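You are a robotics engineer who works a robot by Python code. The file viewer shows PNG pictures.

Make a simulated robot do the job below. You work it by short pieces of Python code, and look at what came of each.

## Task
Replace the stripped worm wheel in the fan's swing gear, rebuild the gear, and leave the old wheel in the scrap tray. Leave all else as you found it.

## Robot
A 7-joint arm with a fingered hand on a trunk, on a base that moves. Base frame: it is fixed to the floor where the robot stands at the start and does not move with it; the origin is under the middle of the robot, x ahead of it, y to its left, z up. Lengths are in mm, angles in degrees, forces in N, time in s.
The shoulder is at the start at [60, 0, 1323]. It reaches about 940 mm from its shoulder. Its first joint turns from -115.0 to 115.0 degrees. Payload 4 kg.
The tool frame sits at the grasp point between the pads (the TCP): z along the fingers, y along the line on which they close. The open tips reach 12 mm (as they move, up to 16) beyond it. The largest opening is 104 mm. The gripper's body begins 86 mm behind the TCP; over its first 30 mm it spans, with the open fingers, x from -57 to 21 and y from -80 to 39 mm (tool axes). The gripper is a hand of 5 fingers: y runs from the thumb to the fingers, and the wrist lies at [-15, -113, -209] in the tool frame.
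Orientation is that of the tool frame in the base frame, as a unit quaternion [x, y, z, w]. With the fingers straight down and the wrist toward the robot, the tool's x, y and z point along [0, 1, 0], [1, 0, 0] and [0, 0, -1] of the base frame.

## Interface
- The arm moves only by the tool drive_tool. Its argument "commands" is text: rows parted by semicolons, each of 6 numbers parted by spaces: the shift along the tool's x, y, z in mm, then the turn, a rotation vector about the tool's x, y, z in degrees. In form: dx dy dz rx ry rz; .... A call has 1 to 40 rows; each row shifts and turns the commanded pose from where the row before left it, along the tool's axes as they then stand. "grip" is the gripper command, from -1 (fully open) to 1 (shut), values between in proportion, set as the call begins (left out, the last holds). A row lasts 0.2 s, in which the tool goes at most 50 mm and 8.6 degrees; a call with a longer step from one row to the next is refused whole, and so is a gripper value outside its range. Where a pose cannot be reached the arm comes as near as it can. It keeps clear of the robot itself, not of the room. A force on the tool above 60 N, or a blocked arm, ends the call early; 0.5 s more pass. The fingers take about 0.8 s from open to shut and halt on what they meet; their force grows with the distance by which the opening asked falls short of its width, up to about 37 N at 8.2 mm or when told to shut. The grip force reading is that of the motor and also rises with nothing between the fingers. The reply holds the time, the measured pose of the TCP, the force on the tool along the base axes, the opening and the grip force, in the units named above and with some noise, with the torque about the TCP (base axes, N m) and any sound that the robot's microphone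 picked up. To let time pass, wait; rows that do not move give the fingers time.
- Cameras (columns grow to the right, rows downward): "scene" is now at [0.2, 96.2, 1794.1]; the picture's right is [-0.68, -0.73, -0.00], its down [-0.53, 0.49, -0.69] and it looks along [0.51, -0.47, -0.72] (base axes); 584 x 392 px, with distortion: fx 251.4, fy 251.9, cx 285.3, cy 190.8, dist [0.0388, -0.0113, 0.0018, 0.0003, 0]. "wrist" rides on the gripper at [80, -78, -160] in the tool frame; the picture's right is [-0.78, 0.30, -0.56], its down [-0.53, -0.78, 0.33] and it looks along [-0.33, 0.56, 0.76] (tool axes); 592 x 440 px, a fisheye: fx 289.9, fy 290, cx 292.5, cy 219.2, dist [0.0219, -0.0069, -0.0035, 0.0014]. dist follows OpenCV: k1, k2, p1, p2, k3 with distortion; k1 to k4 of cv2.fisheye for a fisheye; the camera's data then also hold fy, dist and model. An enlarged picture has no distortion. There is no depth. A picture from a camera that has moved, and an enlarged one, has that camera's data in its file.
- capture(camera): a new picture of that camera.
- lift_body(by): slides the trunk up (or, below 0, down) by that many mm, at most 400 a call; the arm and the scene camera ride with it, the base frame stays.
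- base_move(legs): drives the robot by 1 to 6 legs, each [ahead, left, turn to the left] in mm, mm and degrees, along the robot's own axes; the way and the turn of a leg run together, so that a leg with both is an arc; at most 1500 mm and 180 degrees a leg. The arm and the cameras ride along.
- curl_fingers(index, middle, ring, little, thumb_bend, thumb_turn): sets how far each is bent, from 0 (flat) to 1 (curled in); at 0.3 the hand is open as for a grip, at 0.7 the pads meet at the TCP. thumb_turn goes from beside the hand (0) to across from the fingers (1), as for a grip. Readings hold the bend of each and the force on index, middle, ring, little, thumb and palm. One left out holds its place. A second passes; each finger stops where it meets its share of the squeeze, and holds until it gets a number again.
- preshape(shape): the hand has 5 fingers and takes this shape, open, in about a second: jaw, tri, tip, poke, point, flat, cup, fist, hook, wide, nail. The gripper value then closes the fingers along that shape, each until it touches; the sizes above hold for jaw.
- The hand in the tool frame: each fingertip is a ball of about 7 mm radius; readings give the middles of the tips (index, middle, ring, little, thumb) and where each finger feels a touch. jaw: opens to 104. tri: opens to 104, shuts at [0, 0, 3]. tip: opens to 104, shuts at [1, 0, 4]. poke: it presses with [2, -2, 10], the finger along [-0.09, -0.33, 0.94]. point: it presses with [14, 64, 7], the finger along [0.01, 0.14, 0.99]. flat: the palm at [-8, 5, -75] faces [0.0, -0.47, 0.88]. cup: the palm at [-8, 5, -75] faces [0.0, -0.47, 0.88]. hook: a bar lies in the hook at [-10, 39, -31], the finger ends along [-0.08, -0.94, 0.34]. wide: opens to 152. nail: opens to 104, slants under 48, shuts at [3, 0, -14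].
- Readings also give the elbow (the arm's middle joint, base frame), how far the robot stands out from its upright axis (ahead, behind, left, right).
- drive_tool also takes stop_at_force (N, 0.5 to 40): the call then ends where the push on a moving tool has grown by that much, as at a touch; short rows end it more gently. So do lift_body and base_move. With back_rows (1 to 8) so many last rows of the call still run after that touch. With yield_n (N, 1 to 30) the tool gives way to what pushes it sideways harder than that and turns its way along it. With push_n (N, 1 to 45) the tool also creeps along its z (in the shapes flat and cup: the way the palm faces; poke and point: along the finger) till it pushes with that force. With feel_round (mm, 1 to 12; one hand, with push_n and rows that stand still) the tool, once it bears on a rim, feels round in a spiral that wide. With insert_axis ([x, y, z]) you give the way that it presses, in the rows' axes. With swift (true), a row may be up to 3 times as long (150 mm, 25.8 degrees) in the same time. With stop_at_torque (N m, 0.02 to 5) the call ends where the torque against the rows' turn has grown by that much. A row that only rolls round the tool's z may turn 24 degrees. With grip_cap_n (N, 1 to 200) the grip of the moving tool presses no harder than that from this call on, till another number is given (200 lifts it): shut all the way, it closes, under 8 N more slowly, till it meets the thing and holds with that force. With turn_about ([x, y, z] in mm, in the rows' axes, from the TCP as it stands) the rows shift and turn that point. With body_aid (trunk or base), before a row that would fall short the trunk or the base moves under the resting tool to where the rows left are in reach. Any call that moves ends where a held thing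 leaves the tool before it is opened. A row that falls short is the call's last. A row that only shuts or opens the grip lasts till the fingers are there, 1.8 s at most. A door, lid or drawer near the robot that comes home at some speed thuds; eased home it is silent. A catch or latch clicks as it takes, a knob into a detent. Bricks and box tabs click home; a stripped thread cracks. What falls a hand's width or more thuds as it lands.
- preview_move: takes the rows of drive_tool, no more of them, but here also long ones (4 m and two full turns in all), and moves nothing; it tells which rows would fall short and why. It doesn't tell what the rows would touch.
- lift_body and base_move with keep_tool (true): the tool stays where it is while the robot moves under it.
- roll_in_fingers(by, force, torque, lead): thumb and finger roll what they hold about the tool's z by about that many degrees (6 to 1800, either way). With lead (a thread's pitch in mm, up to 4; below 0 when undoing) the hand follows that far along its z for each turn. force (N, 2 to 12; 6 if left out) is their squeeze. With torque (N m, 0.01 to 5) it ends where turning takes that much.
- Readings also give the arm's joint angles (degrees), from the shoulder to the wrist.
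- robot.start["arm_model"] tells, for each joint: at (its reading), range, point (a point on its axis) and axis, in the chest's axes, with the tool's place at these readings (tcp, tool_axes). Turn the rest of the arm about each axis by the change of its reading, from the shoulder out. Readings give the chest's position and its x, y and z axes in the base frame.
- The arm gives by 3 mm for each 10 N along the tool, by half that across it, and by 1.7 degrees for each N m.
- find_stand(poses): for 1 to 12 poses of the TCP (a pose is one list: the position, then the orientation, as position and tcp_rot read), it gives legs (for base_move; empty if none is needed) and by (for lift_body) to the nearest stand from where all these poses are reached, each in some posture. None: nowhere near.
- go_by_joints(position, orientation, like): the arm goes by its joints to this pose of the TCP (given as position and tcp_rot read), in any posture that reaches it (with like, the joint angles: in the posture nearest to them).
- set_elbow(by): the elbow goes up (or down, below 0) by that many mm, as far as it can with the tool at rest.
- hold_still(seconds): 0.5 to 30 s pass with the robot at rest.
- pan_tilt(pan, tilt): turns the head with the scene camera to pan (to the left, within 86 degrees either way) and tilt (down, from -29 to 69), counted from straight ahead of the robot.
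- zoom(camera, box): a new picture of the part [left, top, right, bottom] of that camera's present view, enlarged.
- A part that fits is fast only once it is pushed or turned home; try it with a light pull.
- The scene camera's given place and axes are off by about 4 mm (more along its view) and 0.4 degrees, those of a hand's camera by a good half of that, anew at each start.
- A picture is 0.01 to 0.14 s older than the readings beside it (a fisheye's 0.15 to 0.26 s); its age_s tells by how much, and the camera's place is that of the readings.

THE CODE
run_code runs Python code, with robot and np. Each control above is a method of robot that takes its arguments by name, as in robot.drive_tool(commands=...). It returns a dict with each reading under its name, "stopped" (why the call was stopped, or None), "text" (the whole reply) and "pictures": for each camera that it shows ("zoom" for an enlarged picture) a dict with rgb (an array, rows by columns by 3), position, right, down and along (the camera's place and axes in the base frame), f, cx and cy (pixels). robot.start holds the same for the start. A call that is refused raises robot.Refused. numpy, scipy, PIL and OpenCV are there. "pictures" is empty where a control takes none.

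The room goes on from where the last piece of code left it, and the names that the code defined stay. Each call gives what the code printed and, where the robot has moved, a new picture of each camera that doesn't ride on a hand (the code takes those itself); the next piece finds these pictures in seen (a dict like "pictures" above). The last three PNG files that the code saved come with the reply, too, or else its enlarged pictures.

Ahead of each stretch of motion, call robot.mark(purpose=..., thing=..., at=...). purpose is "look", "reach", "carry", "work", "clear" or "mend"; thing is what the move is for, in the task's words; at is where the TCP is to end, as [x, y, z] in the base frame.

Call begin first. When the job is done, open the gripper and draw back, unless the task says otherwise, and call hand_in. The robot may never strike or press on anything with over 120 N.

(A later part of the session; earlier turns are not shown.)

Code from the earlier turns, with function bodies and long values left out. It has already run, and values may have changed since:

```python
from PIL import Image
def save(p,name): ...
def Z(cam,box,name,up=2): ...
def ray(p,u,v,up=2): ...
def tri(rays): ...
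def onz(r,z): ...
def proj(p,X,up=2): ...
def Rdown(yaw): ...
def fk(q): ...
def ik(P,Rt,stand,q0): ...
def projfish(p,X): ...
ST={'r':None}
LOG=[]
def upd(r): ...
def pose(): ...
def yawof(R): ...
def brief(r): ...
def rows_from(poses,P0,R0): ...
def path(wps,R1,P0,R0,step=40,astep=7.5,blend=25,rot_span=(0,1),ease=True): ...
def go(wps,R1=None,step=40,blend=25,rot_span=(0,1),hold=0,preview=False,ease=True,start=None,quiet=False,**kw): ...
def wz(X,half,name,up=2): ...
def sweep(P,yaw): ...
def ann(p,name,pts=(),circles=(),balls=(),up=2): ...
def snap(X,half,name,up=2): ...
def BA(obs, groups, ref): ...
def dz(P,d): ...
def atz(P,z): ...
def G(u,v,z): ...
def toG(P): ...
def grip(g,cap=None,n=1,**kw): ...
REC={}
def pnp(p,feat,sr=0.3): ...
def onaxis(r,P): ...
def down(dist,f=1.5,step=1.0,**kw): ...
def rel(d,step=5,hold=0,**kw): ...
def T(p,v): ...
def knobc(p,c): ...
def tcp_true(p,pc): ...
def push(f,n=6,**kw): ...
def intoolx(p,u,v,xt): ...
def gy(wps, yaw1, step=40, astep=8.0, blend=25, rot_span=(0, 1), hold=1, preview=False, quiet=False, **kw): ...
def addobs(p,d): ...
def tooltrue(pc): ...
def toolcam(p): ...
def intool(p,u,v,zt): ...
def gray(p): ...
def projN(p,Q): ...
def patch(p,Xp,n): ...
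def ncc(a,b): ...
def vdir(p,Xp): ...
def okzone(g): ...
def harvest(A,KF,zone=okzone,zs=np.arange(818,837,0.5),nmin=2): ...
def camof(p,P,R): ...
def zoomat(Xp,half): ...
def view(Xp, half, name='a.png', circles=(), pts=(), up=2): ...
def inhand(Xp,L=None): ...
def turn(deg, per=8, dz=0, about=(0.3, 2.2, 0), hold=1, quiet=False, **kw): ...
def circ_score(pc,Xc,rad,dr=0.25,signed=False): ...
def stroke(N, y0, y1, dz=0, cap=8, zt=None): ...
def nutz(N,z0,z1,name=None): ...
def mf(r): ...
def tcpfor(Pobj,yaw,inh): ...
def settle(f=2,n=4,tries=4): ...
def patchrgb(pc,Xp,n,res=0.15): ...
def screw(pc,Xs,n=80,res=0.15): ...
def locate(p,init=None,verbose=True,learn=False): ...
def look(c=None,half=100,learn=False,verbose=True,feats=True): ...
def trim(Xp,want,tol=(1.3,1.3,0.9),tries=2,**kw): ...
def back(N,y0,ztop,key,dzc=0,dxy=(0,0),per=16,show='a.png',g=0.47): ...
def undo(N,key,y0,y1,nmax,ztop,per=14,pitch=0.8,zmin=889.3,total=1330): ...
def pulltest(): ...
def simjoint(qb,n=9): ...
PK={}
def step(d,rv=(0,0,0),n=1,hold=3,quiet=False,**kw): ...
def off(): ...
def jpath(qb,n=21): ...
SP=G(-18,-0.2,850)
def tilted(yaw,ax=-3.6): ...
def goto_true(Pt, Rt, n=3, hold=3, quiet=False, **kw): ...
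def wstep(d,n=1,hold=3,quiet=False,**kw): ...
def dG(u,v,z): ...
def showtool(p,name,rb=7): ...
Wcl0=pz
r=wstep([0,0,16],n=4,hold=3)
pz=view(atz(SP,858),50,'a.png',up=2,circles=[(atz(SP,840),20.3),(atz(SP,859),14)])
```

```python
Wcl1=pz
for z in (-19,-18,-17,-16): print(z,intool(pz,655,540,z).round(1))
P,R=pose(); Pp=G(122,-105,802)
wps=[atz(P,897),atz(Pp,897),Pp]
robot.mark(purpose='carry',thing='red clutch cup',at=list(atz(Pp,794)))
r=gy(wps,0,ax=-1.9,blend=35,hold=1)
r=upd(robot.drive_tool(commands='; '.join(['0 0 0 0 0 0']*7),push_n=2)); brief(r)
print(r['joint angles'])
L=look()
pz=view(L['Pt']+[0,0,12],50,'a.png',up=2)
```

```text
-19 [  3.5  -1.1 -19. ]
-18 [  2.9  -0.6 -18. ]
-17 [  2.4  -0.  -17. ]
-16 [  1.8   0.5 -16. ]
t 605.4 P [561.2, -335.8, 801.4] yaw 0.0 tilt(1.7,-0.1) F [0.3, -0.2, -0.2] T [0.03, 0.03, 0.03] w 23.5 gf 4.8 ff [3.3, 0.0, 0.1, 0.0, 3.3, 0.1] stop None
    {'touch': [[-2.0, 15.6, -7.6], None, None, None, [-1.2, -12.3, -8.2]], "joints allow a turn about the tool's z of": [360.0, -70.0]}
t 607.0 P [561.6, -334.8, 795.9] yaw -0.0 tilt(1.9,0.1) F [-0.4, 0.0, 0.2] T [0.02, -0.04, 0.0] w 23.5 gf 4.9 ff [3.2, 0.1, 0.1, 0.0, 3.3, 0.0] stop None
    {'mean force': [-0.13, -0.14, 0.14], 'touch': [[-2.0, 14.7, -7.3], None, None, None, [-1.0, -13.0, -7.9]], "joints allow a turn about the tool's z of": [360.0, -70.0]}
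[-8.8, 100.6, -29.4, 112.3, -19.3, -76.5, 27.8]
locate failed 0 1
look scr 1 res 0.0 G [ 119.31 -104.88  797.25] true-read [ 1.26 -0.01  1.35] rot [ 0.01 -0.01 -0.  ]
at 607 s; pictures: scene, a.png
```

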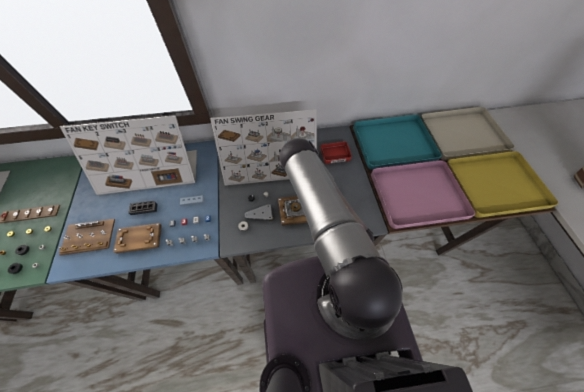

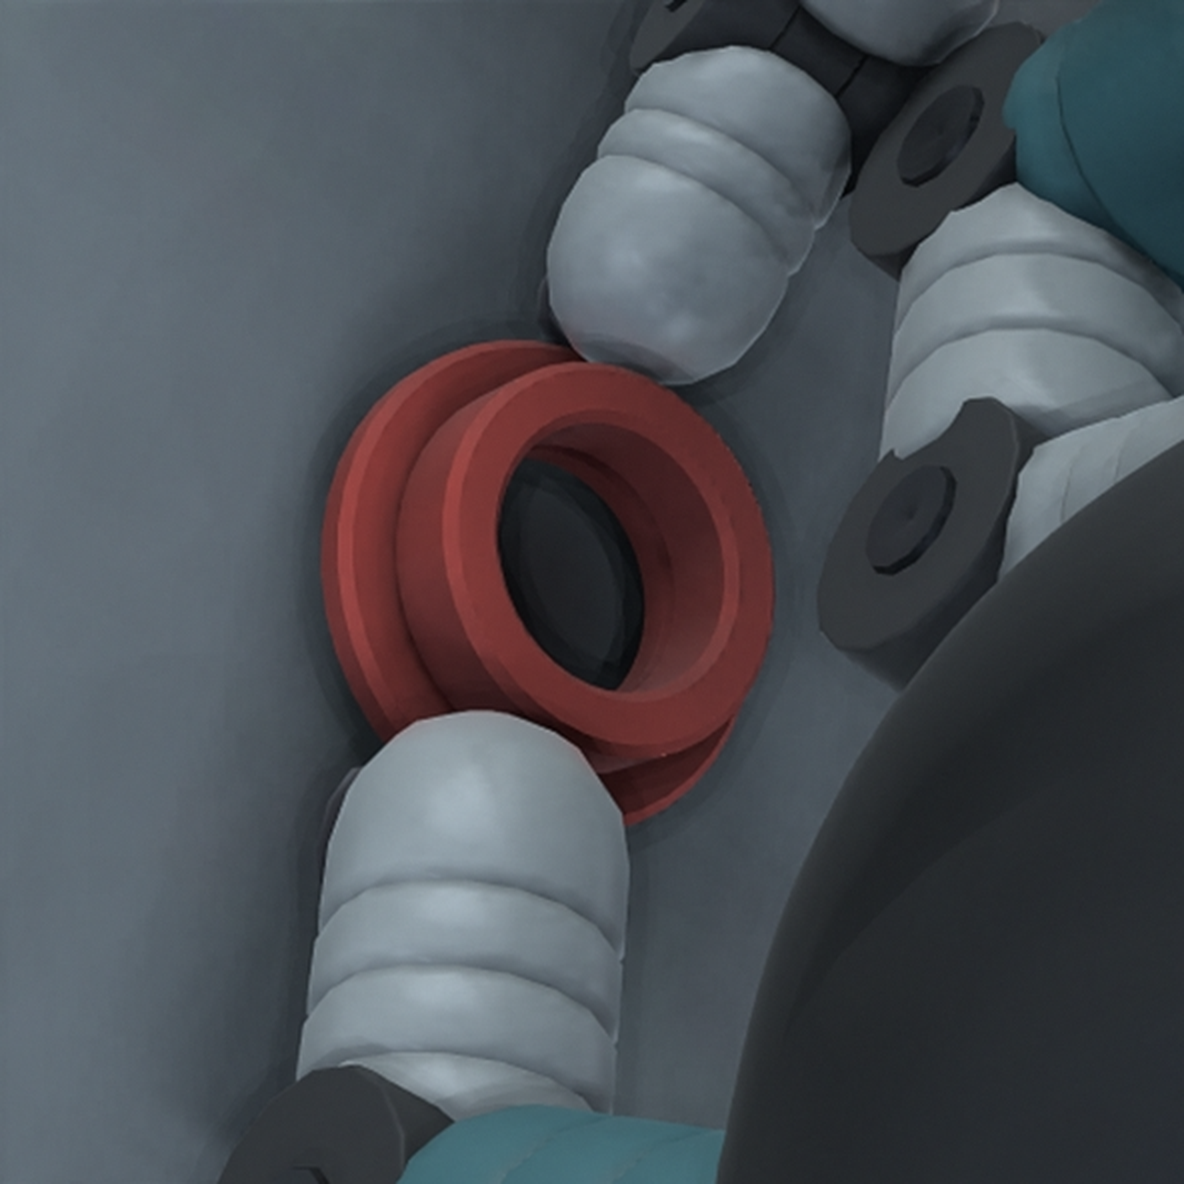

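```python
r=push(2,n=5)
REC['clutch_park']=np.array(r['position'])
robot.mark(purpose='clear',thing='red clutch cup',at=r['position'])
r=upd(robot.drive_tool(commands='0 0 0 0 0 0',grip=0.3)); brief(r)
P,R=pose(); pz=zoomat(P+[0,0,12],50); Image.fromarray(pz['rgb']).resize((1184,1184),Image.LANCZOS).save('a.png'); Wcl2=pz
for r in LOG:
    if r.get('shape')=='tip': print(r['width'],r['fingertips']); 
```

```text
t 608.4 P [562.7, -336.0, 793.3] yaw 0.2 tilt(1.9,0.1) F [-0.6, 0.0, 0.7] T [0.0, -0.01, -0.02] w 23.5 gf 5.1 ff [3.5, 0.0, 0.1, 0.0, 3.8, 0.1] stop None
    {'mean force': [0.11, -0.01, 0.07], 'touch': [[-2.2, 15.5, -8.5], None, None, None, [-0.3, -12.4, -7.9]], "joints allow a turn about the tool's z of": [360.0, -60.0]}
t 609.9 P [562.5, -336.3, 793.4] yaw -0.0 tilt(1.7,0.1) F [-0.2, -1.0, 2.5] T [-0.02, 0.07, 0.0] w 39.9 gf 0.0 ff [0.0, 0.0, 0.0, 0.0, 1.6, 0.0] stop None
    {'mean force': [0.34, -0.09, 1.38], 'touch': [None, None, None, None, [-1.8, -30.6, -6.9]], "joints allow a turn about the tool's z of": [360.0, -60.0]}
103.1 [[0.4, 58.4, 2.5], [-9.5, -2.4, -43.2], [-25.2, -7.8, -50.2], [-37.4, -7.4, -56.4], [-0.9, -59.0, 2.0]]
45.6 [[0.6, 29.5, 3.7], [-9.3, -3.3, -47.7], [-25.5, -7.4, -55.3], [-35.6, -9.2, -60.7], [-0.1, -30.9, 3.5]]
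45.6 [[0.6, 29.5, 3.7], [-9.3, -3.3, -47.7], [-25.5, -7.4, -55.3], [-35.6, -9.2, -60.7], [-0.1, -30.9, 3.5]]
45.6 [[0.6, 29.5, 3.7], [-9.3, -3.3, -47.7], [-25.5, -7.4, -55.3], [-35.6, -9.2, -60.7], [-0.1, -30.9, 3.5]]
45.6 [[0.6, 29.5, 3.7], [-9.3, -3.3, -47.7], [-25.5, -7.4, -55.3], [-35.6, -9.2, -60.7], [-0.1, -30.9, 3.5]]
30.1 [[0.4, 16.8, 2.6], [-8.9, -4.0, -47.3], [-25.2, -6.9, -55.8], [-36.6, -7.5, -63.6], [0.7, -19.6, 1.9]]
13.2 [[-0.3, 13.0, 4.2], [-9.1, -3.7, -54.2], [-25.2, -6.4, -61.4], [-36.2, -6.7, -68.9], [-0.5, -13.5, 3.3]]
12.2 [[-0.3, 13.0, 4.2], [-8.1, -2.2, -58.8], [-25.1, -5.4, -66.2], [-36.5, -5.5, -70.5], [-0.5, -13.5, 3.3]]
12.3 [[0.9, 12.8, 3.8], [-8.1, -2.2, -58.8], [-25.1, -5.4, -66.2], [-36.5, -5.5, -70.5], [-0.5, -13.5, 3.3]]
12.4 [[1.2, 11.9, 4.0], [-8.1, -2.2, -58.8], [-25.1, -5.4, -66.2], [-36.5, -5.5, -70.5], [-0.5, -13.5, 3.3]]
11.4 [[1.8, 12.6, 3.5], [-8.1, -2.2, -58.8], [-25.1, -5.4, -66.2], [-36.5, -5.5, -70.5], [0.9, -13.0, 2.5]]
10.7 [[1.8, 12.6, 3.5], [-8.1, -2.2, -58.8], [-25.1, -5.4, -66.2], [-36.5, -5.5, -70.5], [-3.8, -12.2, 2.6]]
12.1 [[0.2, 12.3, 3.9], [-8.1, -2.2, -58.8], [-25.1, -5.4, -66.2], [-36.5, -5.5, -70.5], [1.2, -13.4, 3.1]]
13.0 [[0.2, 12.3, 3.9], [-8.2, -2.1, -57.5], [-25.1, -4.7, -64.2], [-38.5, -6.0, -70.4], [0.7, -15.3, 2.5]]
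43.1 [[0.3, 27.3, 4.1], [-7.7, -3.5, -47.9], [-24.7, -7.5, -56.1], [-37.2, -8.5, -62.8], [0.8, -29.4, 2.7]]
43.0 [[0.3, 27.3, 4.1], [-8.0, -3.3, -46.6], [-24.7, -7.5, -56.1], [-36.3, -8.2, -62.4], [0.8, -29.4, 2.7]]
43.6 [[0.3, 27.3, 4.1], [-8.0, -3.3, -46.6], [-24.7, -6.3, -55.1], [-36.3, -8.2, -62.4], [0.8, -29.4, 2.7]]
29.8 [[1.0, 20.0, 1.7], [-8.5, -3.4, -48.9], [-24.3, -7.2, -57.1], [-36.9, -8.5, -63.6], [0.2, -19.9, 2.0]]
11.9 [[0.6, 14.5, 4.8], [-7.6, -2.0, -59.3], [-24.8, -3.9, -65.5], [-38.4, -5.0, -69.2], [0.7, -16.0, 2.8]]
40.0 [[-0.3, 26.8, 4.1], [-9.1, -4.2, -47.7], [-24.9, -7.1, -56.1], [-36.3, -7.8, -62.5], [-0.2, -27.6, 3.1]]
40.0 [[-0.3, 26.8, 4.1], [-9.1, -4.2, -47.7], [-24.9, -7.1, -56.1], [-36.3, -7.8, -62.5], [-0.2, -27.6, 3.1]]
22.0 [[0.1, 16.7, 3.7], [-9.2, -3.4, -56.9], [-24.9, -6.7, -64.5], [-36.0, -6.2, -68.3], [0.2, -20.4, 3.4]]
22.0 [[1.0, 16.5, 4.2], [-8.1, -2.1, -59.2], [-25.0, -2.9, -65.2], [-36.9, -6.1, -70.2], [-0.1, -19.0, 3.2]]
5.5 [[0.3, 10.0, 3.7], [-8.0, -4.2, -47.7], [-24.6, -6.7, -55.9], [-37.3, -7.1, -61.5], [0.2, -11.4, 3.0]]
92.6 [[-0.2, 55.8, 2.5], [-9.4, -4.0, -46.9], [-25.8, -7.5, -55.0], [-36.4, -8.1, -62.0], [-0.1, -58.5, 1.9]]
34.2 [[1.1, 23.3, 4.0], [-9.4, -4.0, -46.9], [-25.8, -7.5, -55.0], [-36.3, -7.6, -60.8], [-0.3, -25.7, 3.2]]
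34.0 [[1.1, 23.3, 4.0], [-9.4, -4.0, -46.9], [-25.8, -7.5, -55.0], [-36.3, -7.6, -60.8], [0.4, -24.9, 3.5]]
1.5 [[1.9, 3.7, 4.4], [-9.4, -4.0, -46.9], [-24.3, -6.5, -55.5], [-36.8, -8.0, -62.7], [0.8, -9.9, 2.1]]
35.2 [[0.5, 23.2, 3.3], [-8.0, -4.0, -47.8], [-24.3, -6.5, -55.5], [-36.4, -8.1, -61.5], [0.2, -24.7, 2.9]]
34.8 [[0.5, 23.2, 3.3], [-8.6, -4.1, -47.7], [-24.3, -6.5, -55.5], [-36.4, -8.1, -61.5], [0.2, -24.7, 2.9]]
at 610 s; pictures: scene, a.png
```

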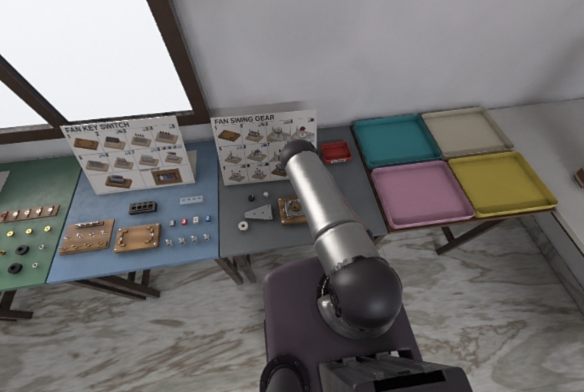

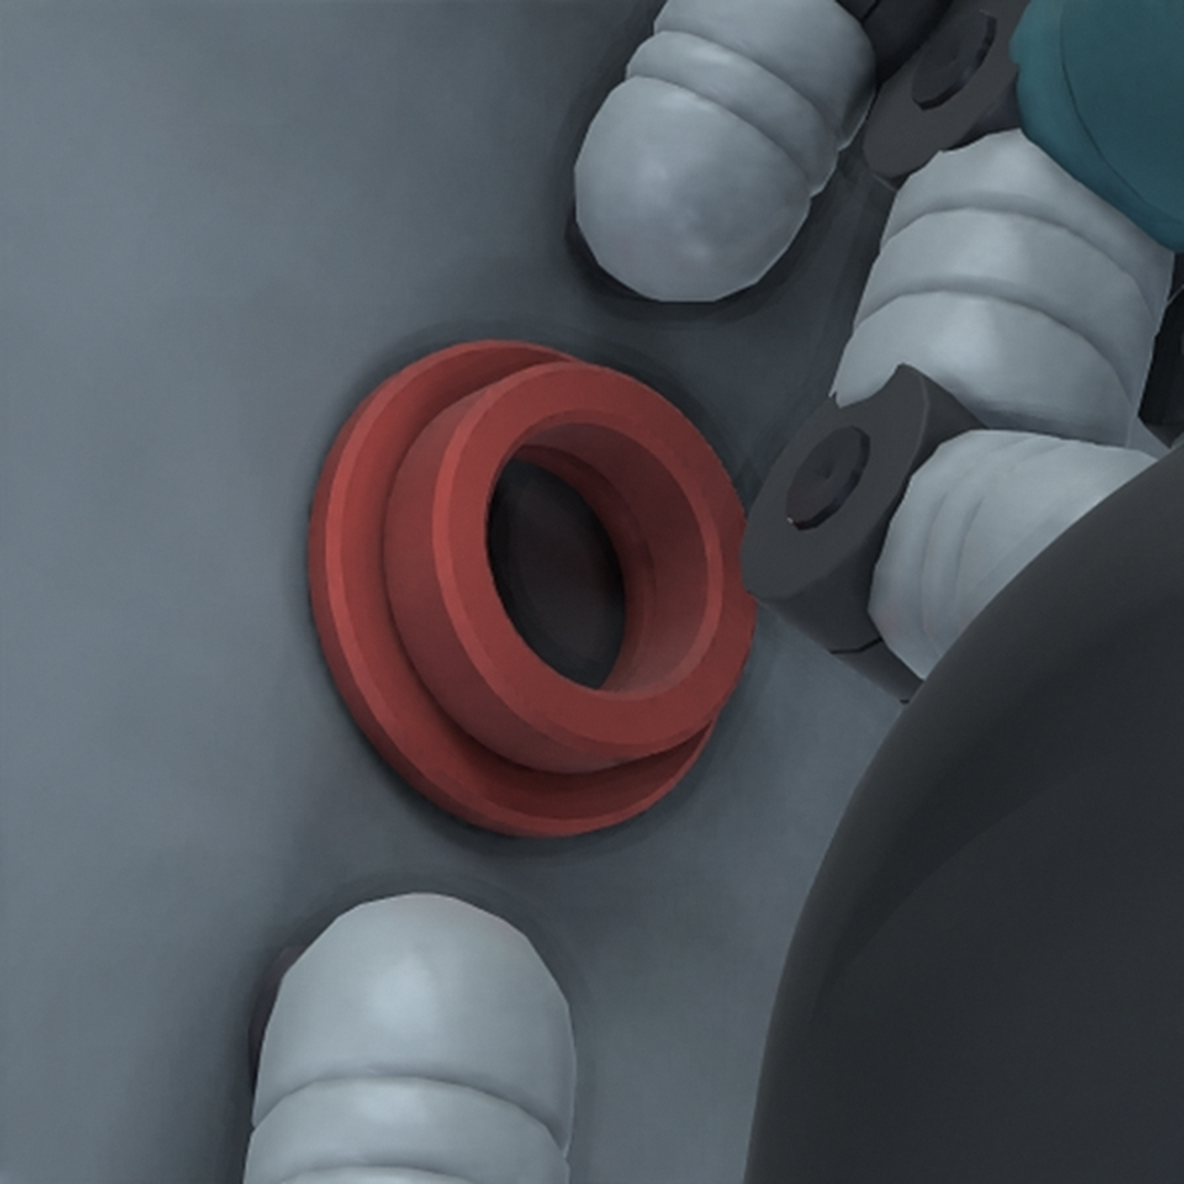

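```python
P,R=pose(); PK['clutch']=P+R.apply(intool(pz,598,553,-17)); print(PK['clutch'],intool(pz,598,553,-17))
YW=-8.6+29.2-90
MID=G(-18+1.85,-0.2-2.25,0)
Ph=atz(MID,912)
wps=[atz(P,912),Ph]
robot.mark(purpose='reach',thing='stripped worm wheel',at=list(Ph))
r=gy(wps,YW,rot_span=(0.3,1),blend=45,hold=1)
print(r['joint angles'])
r=upd(robot.preshape(shape='tip')); brief(r)
L=look()
pz=view(atz(SP,840),55,'a.png',up=2,circles=[(atz(SP,840),20.3),(G(-18+26.8,12.1,843.4),7),(G(-18-23.6,-16.1,840),7)]); Wwh0=pz
```

```text
[ 561.98 -334.19  810.39] [  2.14  -0.02 -17.  ]
t 614.0 P [683.4, -214.9, 912.0] yaw -69.2 tilt(-0.1,-0.2) F [-0.3, -0.3, -0.5] T [-0.04, -0.01, 0.01] w 37.2 gf 0.0 ff [0.0, 0.0, 0.0, 0.0, 0.0, 0.1] stop None
    {"joints allow a turn about the tool's z of": [150.0, -360.0]}
[-64.1, 83.8, -47.0, 108.6, 59.8, 14.3, 50.1]
t 614.9 P [683.3, -215.1, 912.0] yaw -69.2 tilt(-0.2,-0.4) F [0.1, -0.2, 0.4] T [-0.02, -0.01, 0.02] w 89.4 gf 0.0 ff [0.1, 0.0, 0.1, 0.1, 0.0, 0.0] stop None
look scr 3 res 0.07 G [-17.1   -4.61 910.83] true-read [-1.05  0.32 -1.17] rot [-0.04 -0.12 -0.03]
at 615 s; pictures: scene, a.png
```

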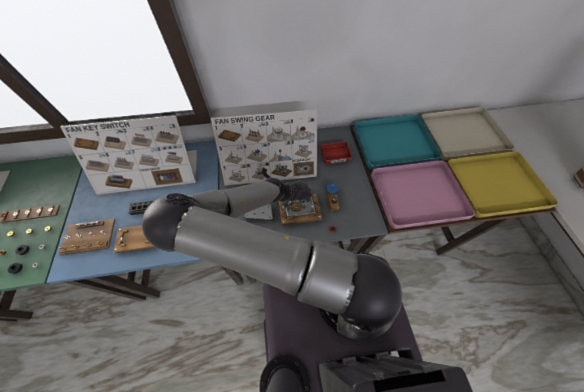

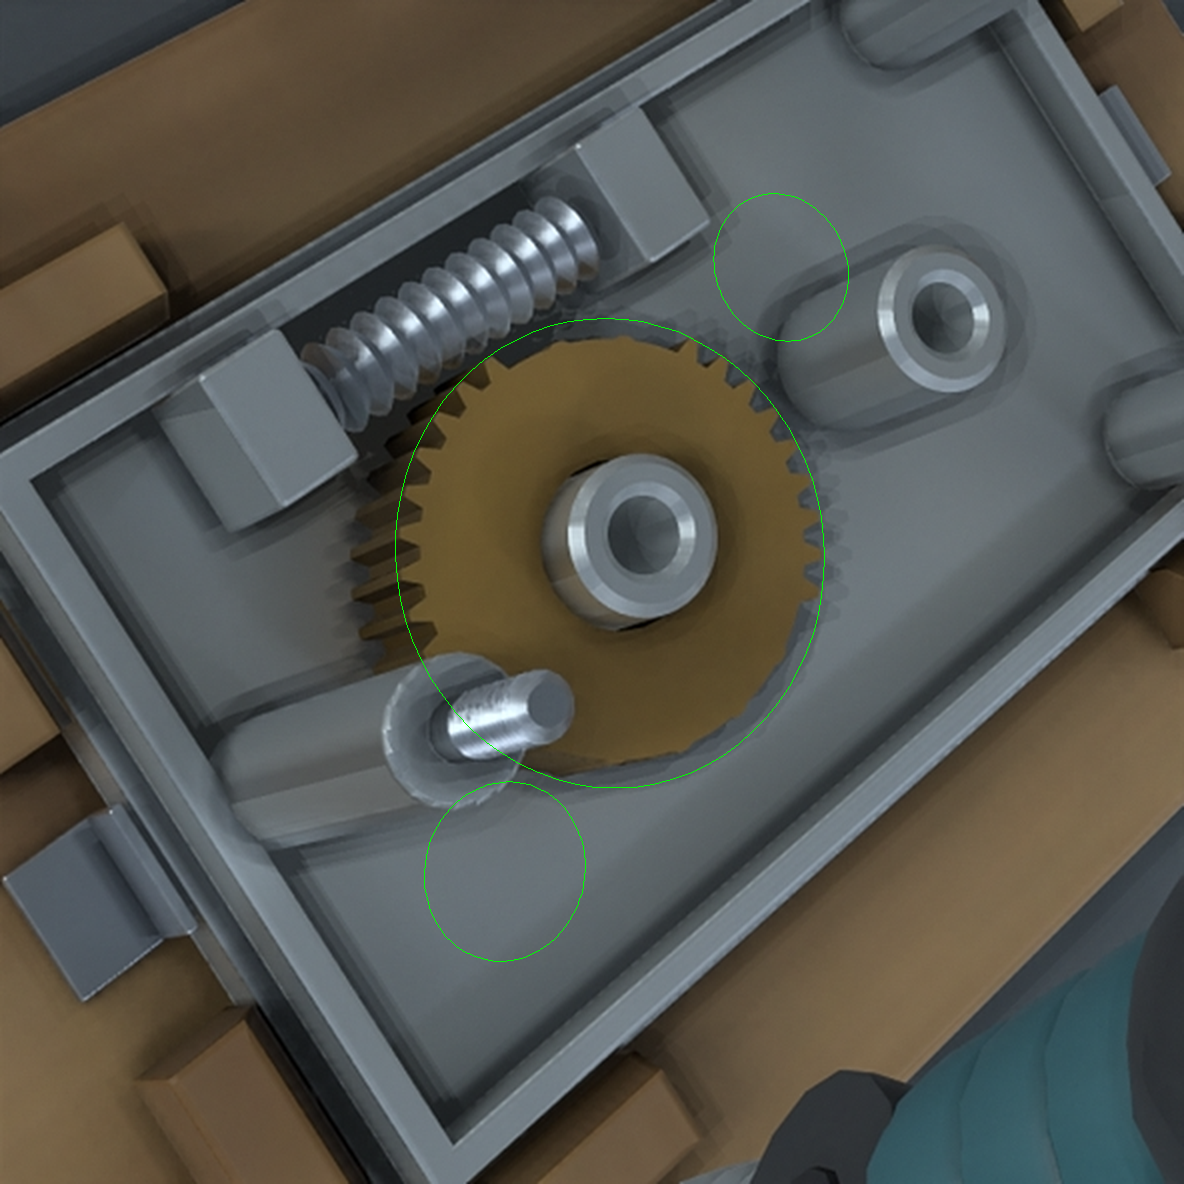

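```python
print(ST['r']['elbow'])
a,b=Wwh0['c'],Wcl0['c']
for nm,p1,p2 in [('blk FR',(710,221),(988,671)),('blk FL',(652,260),(930,590)),('blk BL',(577,147),(1031,484)),('blk BR',(637,107),(1090,561)),('gboss',(946,316),(973,974)),('sboss',(646,534),(642,574)),('Lblk FR',(357,455),(657,231)),('Lblk FL',(285,505),(603,148))]:
    x,e=tri([ray(a,*p1),ray(b,*p2)]); print(nm,toG(x).round(2),e)
# floor: foot of the left block's front left edge
print('floor',onaxis(ray(a,231,531),tri([ray(a,285,505),ray(b,603,148)])[0]))
print('floor',onaxis(ray(b,527,203),tri([ray(a,285,505),ray(b,603,148)])[0]))
print('floor',onaxis(ray(b,897,692),tri([ray(a,710,221),ray(b,988,671)])[0]))
```

```text
[476.5, 94.2, 1358.9]
blk FR [  5.69  19.35 842.22] [0.05, 0.05]
blk FL [ -1.71  19.32 842.53] [0.02, 0.02]
blk BL [ -1.8   31.65 842.2 ] [0.04, 0.04]
blk BR [  5.65  31.89 842.09] [0.02, 0.02]
gboss [ 16.92   0.13 850.23] [0.16, 0.16]
sboss [-18.02   0.17 846.28] [0.26, 0.26]
Lblk FR [-34.35  19.31 841.94] [0.15, 0.15]
Lblk FL [-41.7   19.28 842.67] [0.06, 0.06]
floor (np.float64(828.7062986165557), np.float64(0.10088920658021355))
floor (np.float64(829.0008912493668), np.float64(0.903756019838392))
floor (np.float64(829.2558721315911), np.float64(0.06777160168395438))
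at 615 s; pictures: none, as the robot has not moved
```

```python
IDX=G(9.6,12.7,837.5)
Rw=tilted(YW,-1.0)
def wheel_tcp(z): 
    Pt=IDX-Rw.apply([0.5,29.3,3.7]); return atz(Pt,z)
robot.mark(purpose='reach',thing='stripped worm wheel',at=list(wheel_tcp(841)))
r=upd(robot.drive_tool(commands='0 0 3 0 0 0',grip=0.135)); 
L=look(verbose=False)
goto_true(wheel_tcp(863),Rw,n=4)
ft=np.array(ST['r']['fingertips']); print(ft)
L=look(); print('idx in hand',inhand(atz(IDX,L['Pt'][2]-3.7)),'SP',inhand(atz(SP,L['Pt'][2]-3.7)))
pz=view(atz(SP,850),70,'a.png',up=2,circles=[(atz(SP,840),20.3),(atz(IDX,L['Pt'][2]-3.7),7)])
```

```text
t 617.9 P [685.4, -216.6, 862.2] yaw -69.7 tilt(0.5,-0.6) F [0.1, -0.7, 0.8] T [0.0, -0.01, 0.01] w 44.9 gf 0.1 ff [0.0, 0.1, 0.1, 0.0, 0.1, 0.0] stop None
    {'mean force': [0.05, -0.08, -0.05], "joints allow a turn about the tool's z of": [150.0, -360.0]}
[[ -0.5  28.6   4.7]
 [ -9.3  -4.1 -46.5]
 [-25.2  -8.4 -55.1]
 [-37.2  -7.3 -60.7]
 [  0.2 -31.1   2.7]]
look scr 3 res 0.05 G [-16.39  -1.92 861.83] true-read [-0.59  0.72 -0.37] rot [-0.14 -0.14  0.03]
idx in hand [ 0.25 29.76  4.18] SP [ 2.26 -0.64  3.7 ]
at 618 s; pictures: scene, a.png
```

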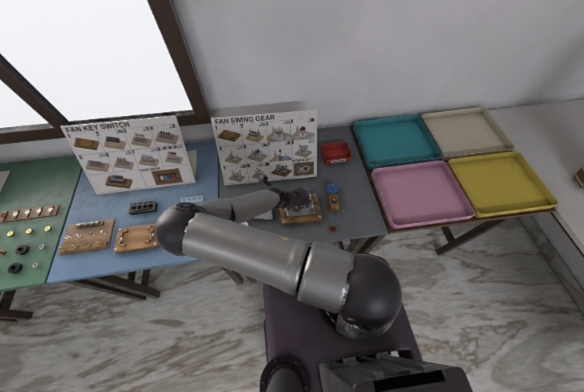

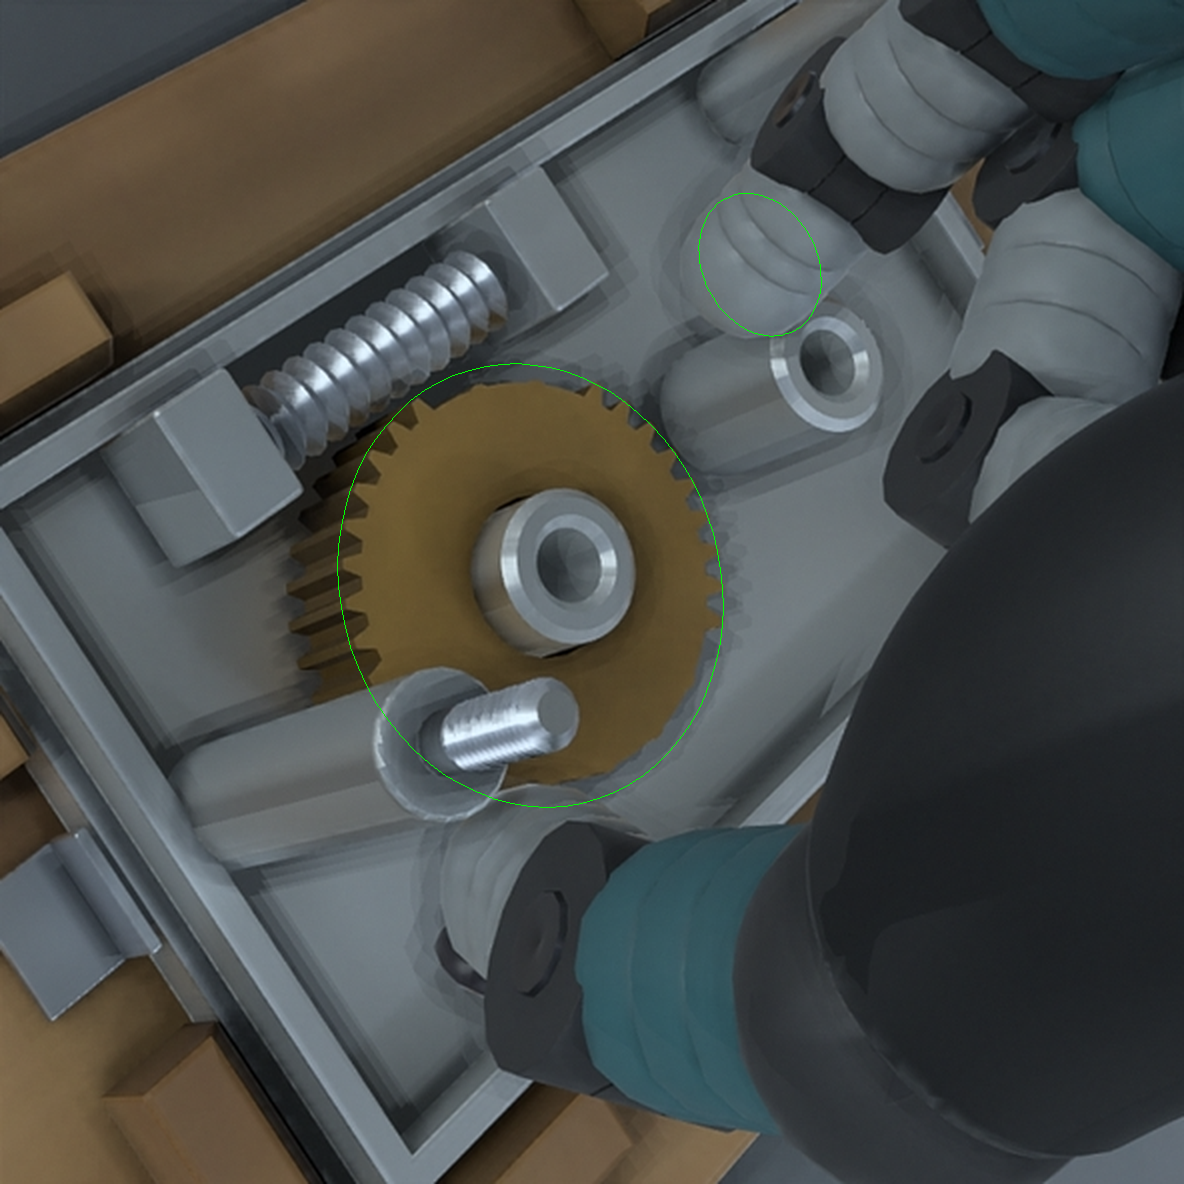

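```python
goto_true(wheel_tcp(841.3),Rw,n=9,stop_at_force=3)
ft=np.array(ST['r']['fingertips']); print(ft[[0,4]])
L=look(); print('idx in hand',inhand(atz(IDX,L['Pt'][2]-3.7)),'SP',inhand(atz(SP,L['Pt'][2]-3.7)))
pz=view(atz(SP,840),70,'a.png',up=2,circles=[(atz(SP,840),20.3)])
```

```text
t 620.5 P [686.5, -218.2, 841.3] yaw -69.3 tilt(0.4,-0.7) F [-1.0, -0.8, 0.6] T [-0.02, 0.03, -0.01] w 44.9 gf 0.1 ff [1.1, 0.1, 0.0, 0.0, 0.1, 0.0] stop None
    {'mean force': [-0.85, -0.61, 0.65], 'touch': [[6.7, 29.3, 1.9], None, None, None, None], "joints allow a turn about the tool's z of": [30.0, -360.0]}
[[ -0.5  28.6   4.7]
 [  0.2 -31.1   2.7]]
look scr 3 res 0.05 G [-15.06  -1.53 841.12] true-read [-1.5   0.94 -0.18] rot [-0.15 -0.14  0.  ]
idx in hand [ 0.34 28.4   4.21] SP [ 2.58 -1.98  3.67]
at 621 s; pictures: scene, a.png
```

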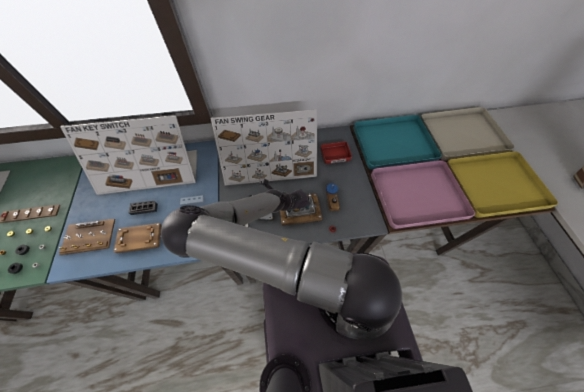

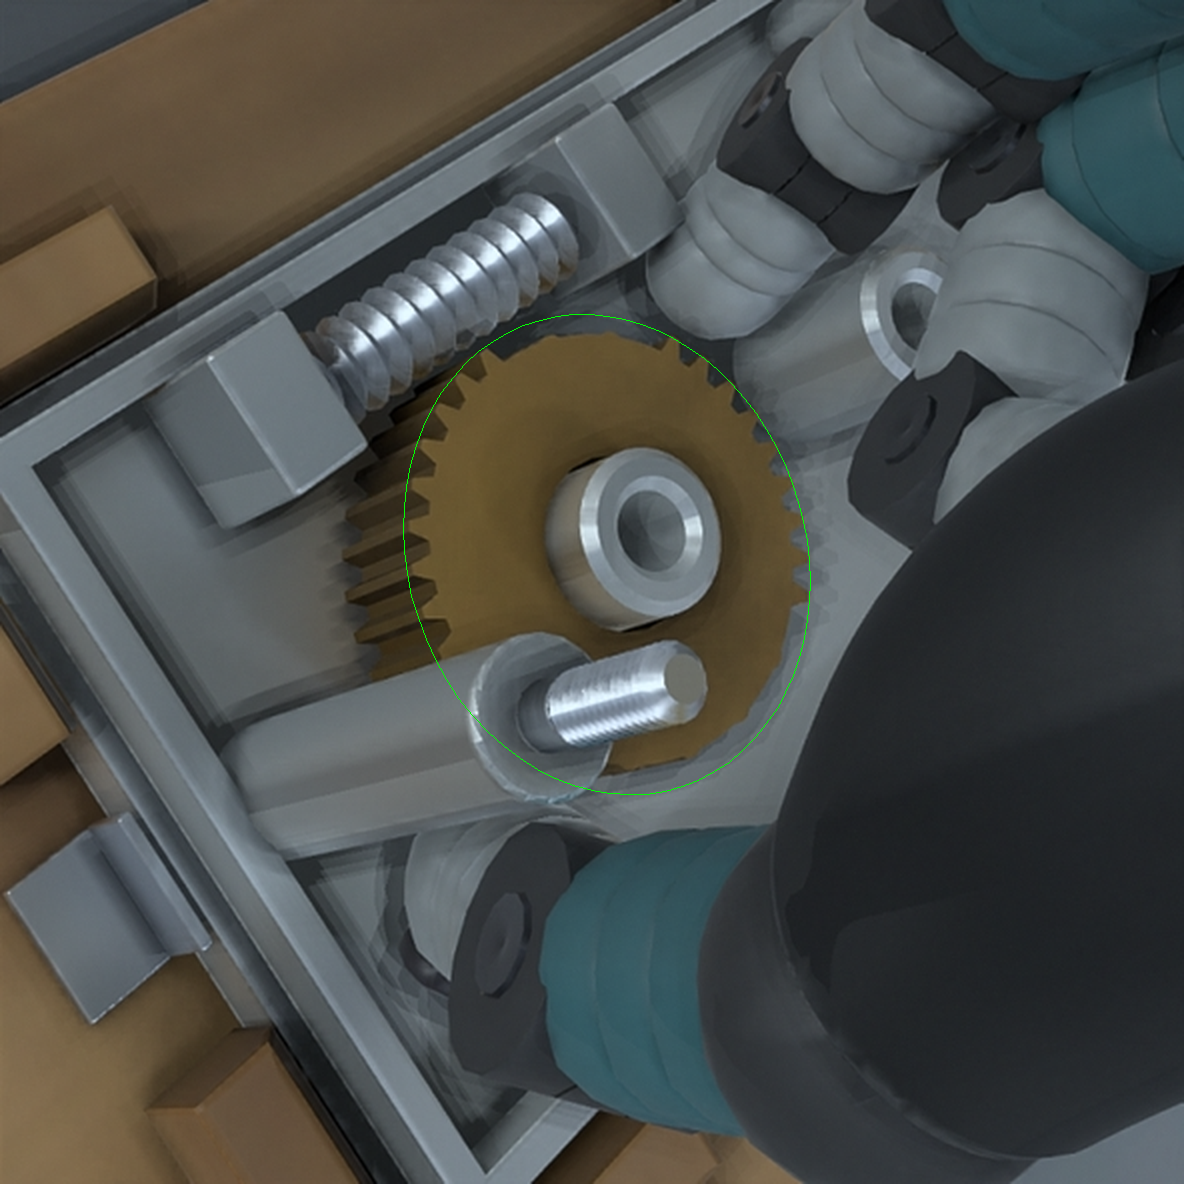

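```python
robot.mark(purpose='work',thing='stripped worm wheel',at=ST['r']['position'])
r=upd(robot.drive_tool(commands='-0.5 0 0.5 0 0 0; 0 0 0 0 0 0',grip=1,grip_cap_n=7))
r=step([0,0,0],hold=4)
ft=np.array(ST['r']['fingertips']); print(ft[[0,4]])
L=look(); print('SP',inhand(atz(SP,L['Pt'][2]-3.7)))
pz=view(atz(SP,840),70,'a.png',up=2,circles=[(atz(SP,840),20.3)])
```

```text
t 623.4 P [684.5, -216.7, 841.1] yaw -69.2 tilt(0.3,-0.9) F [-0.2, 0.0, 0.0] T [0.03, -0.05, -0.02] w 30.2 gf 7.0 ff [6.6, 0.0, 0.1, 0.1, 7.1, 0.1] stop None
    {'mean force': [-0.58, 0.42, 0.48], 'touch': [[1.1, 18.9, 3.9], None, None, None, [1.6, -20.3, 3.9]], "joints allow a turn about the tool's z of": [30.0, -360.0]}
[[ -0.2  23.2   4.4]
 [ -0.7 -24.9   2.7]]
look scr 3 res 0.07 G [-15.26  -1.79 840.47] true-read [ 0.28 -0.32 -0.63] rot [-0.03 -0.17 -0.04]
SP [ 2.72 -1.68  3.68]
at 623 s; pictures: scene, a.png
```

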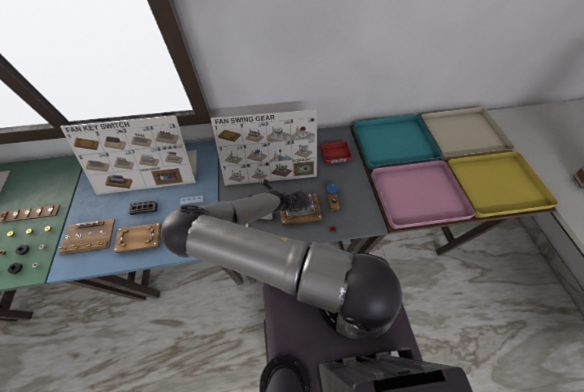

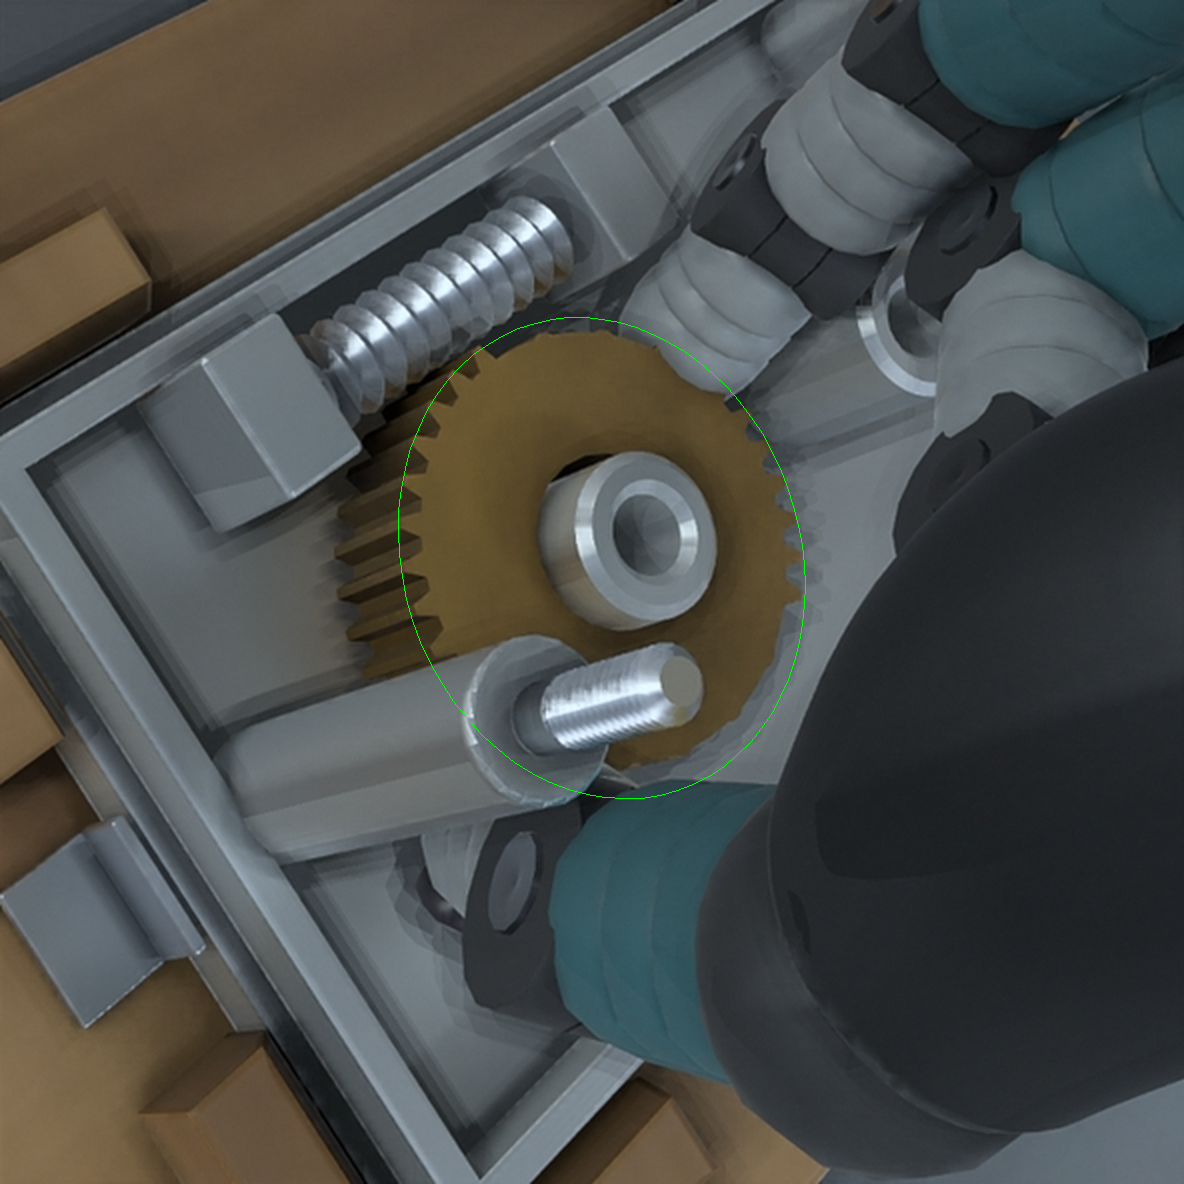

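```python
robot.mark(purpose='carry',thing='stripped worm wheel',at=list(np.array(ST['r']['position'])+[0,0,7]))
r=wstep([-0.4,0.3,7],n=4,hold=3)
ft=np.array(ST['r']['fingertips']); print(ft[[0,4]])
L=look(); print('SP',inhand(atz(SP,L['Pt'][2]-3.7)))
pz=view(atz(SP,845),70,'a.png',up=2,circles=[(atz(SP,L['Pt'][2]-0.5),20.3)])
```

```text
t 624.9 P [685.7, -217.2, 848.8] yaw -69.2 tilt(0.3,-0.6) F [-0.1, -0.5, -1.0] T [-0.04, -0.03, -0.02] w 29.9 gf 6.8 ff [6.8, 0.0, 0.1, 0.0, 6.6, 0.0] stop None
    {'mean force': [-0.91, -0.31, -0.57], 'touch': [[1.1, 18.8, 3.5], None, None, None, [1.0, -19.0, 3.6]], "joints allow a turn about the tool's z of": [150.0, -360.0]}
[[ -0.2  23.2   4.4]
 [ -0.7 -24.9   2.7]]
look scr 3 res 0.05 G [-16.02  -1.88 847.57] true-read [-0.9   0.94 -1.23] rot [-0.23 -0.18 -0.03]
SP [ 2.42 -0.97  3.69]
at 625 s; pictures: scene, a.png
```

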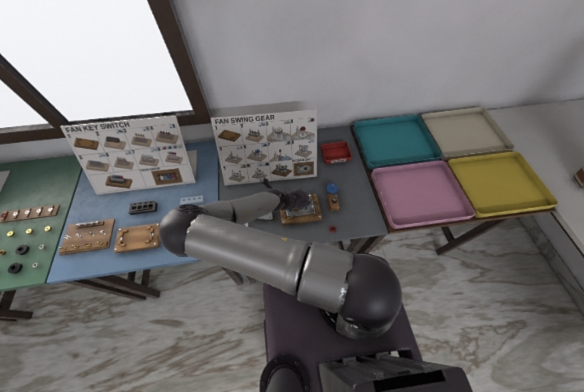

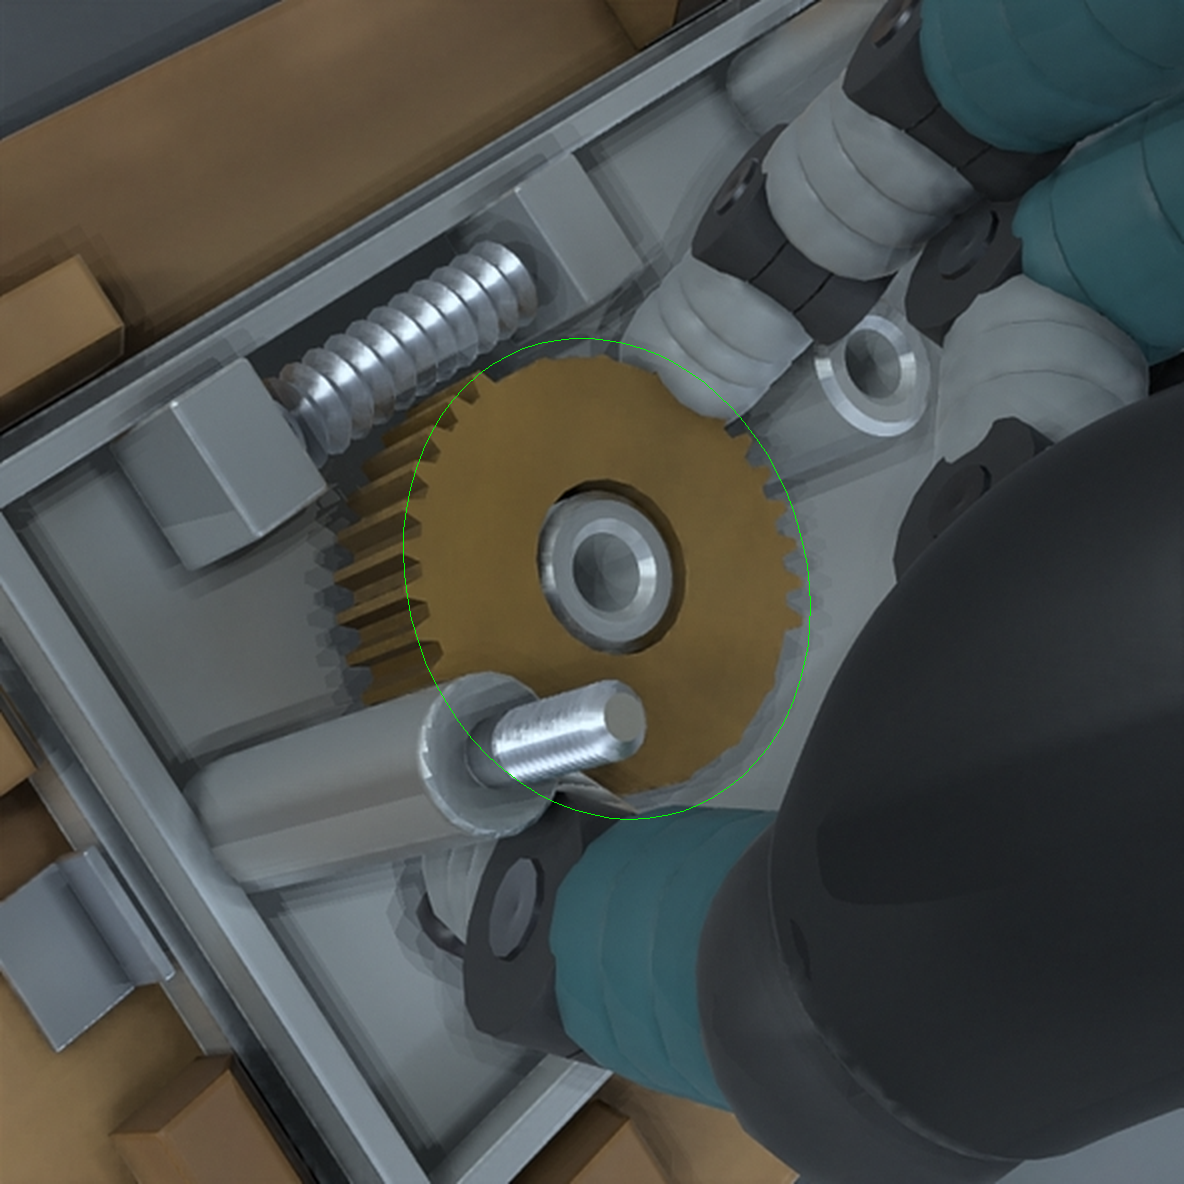

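```python
robot.mark(purpose='carry',thing='stripped worm wheel',at=list(np.array(ST['r']['position'])+[0,0,16]))
r=wstep([-0.8,0,16],n=5,hold=3)
ft=np.array(ST['r']['fingertips']); print(ft[[0,4]])
L=look(); print('SP',inhand(atz(SP,L['Pt'][2]-3.7)))
pz=view(atz(SP,855),70,'a.png',up=2,circles=[(atz(SP,L['Pt'][2]-0.5),20.3)]); Wwh1=pz
psz=Z('scene',[295,100,375,180],'b.png',up=2); Strayz=psz
print(psz['rgb'].shape)
```

```text
t 626.6 P [684.2, -217.9, 865.3] yaw -69.2 tilt(0.3,-0.9) F [0.0, 0.3, -0.1] T [0.02, 0.0, 0.01] w 29.9 gf 7.1 ff [6.5, 0.0, 0.0, 0.0, 6.6, 0.1] stop None
    {'mean force': [-0.31, 0.15, 0.1], 'touch': [[1.2, 18.9, 4.2], None, None, None, [1.6, -19.0, 2.8]], "joints allow a turn about the tool's z of": [150.0, -360.0]}
[[ -0.2  23.2   4.4]
 [ -0.7 -24.9   2.7]]
look scr 3 res 0.07 G [-16.19  -3.75 864.65] true-read [-1.22  2.08 -0.65] rot [-0.05 -0.15 -0.05]
SP [3.98 0.09 3.71]
(391, 584, 3)
at 627 s; pictures: scene, a.png, b.png
```

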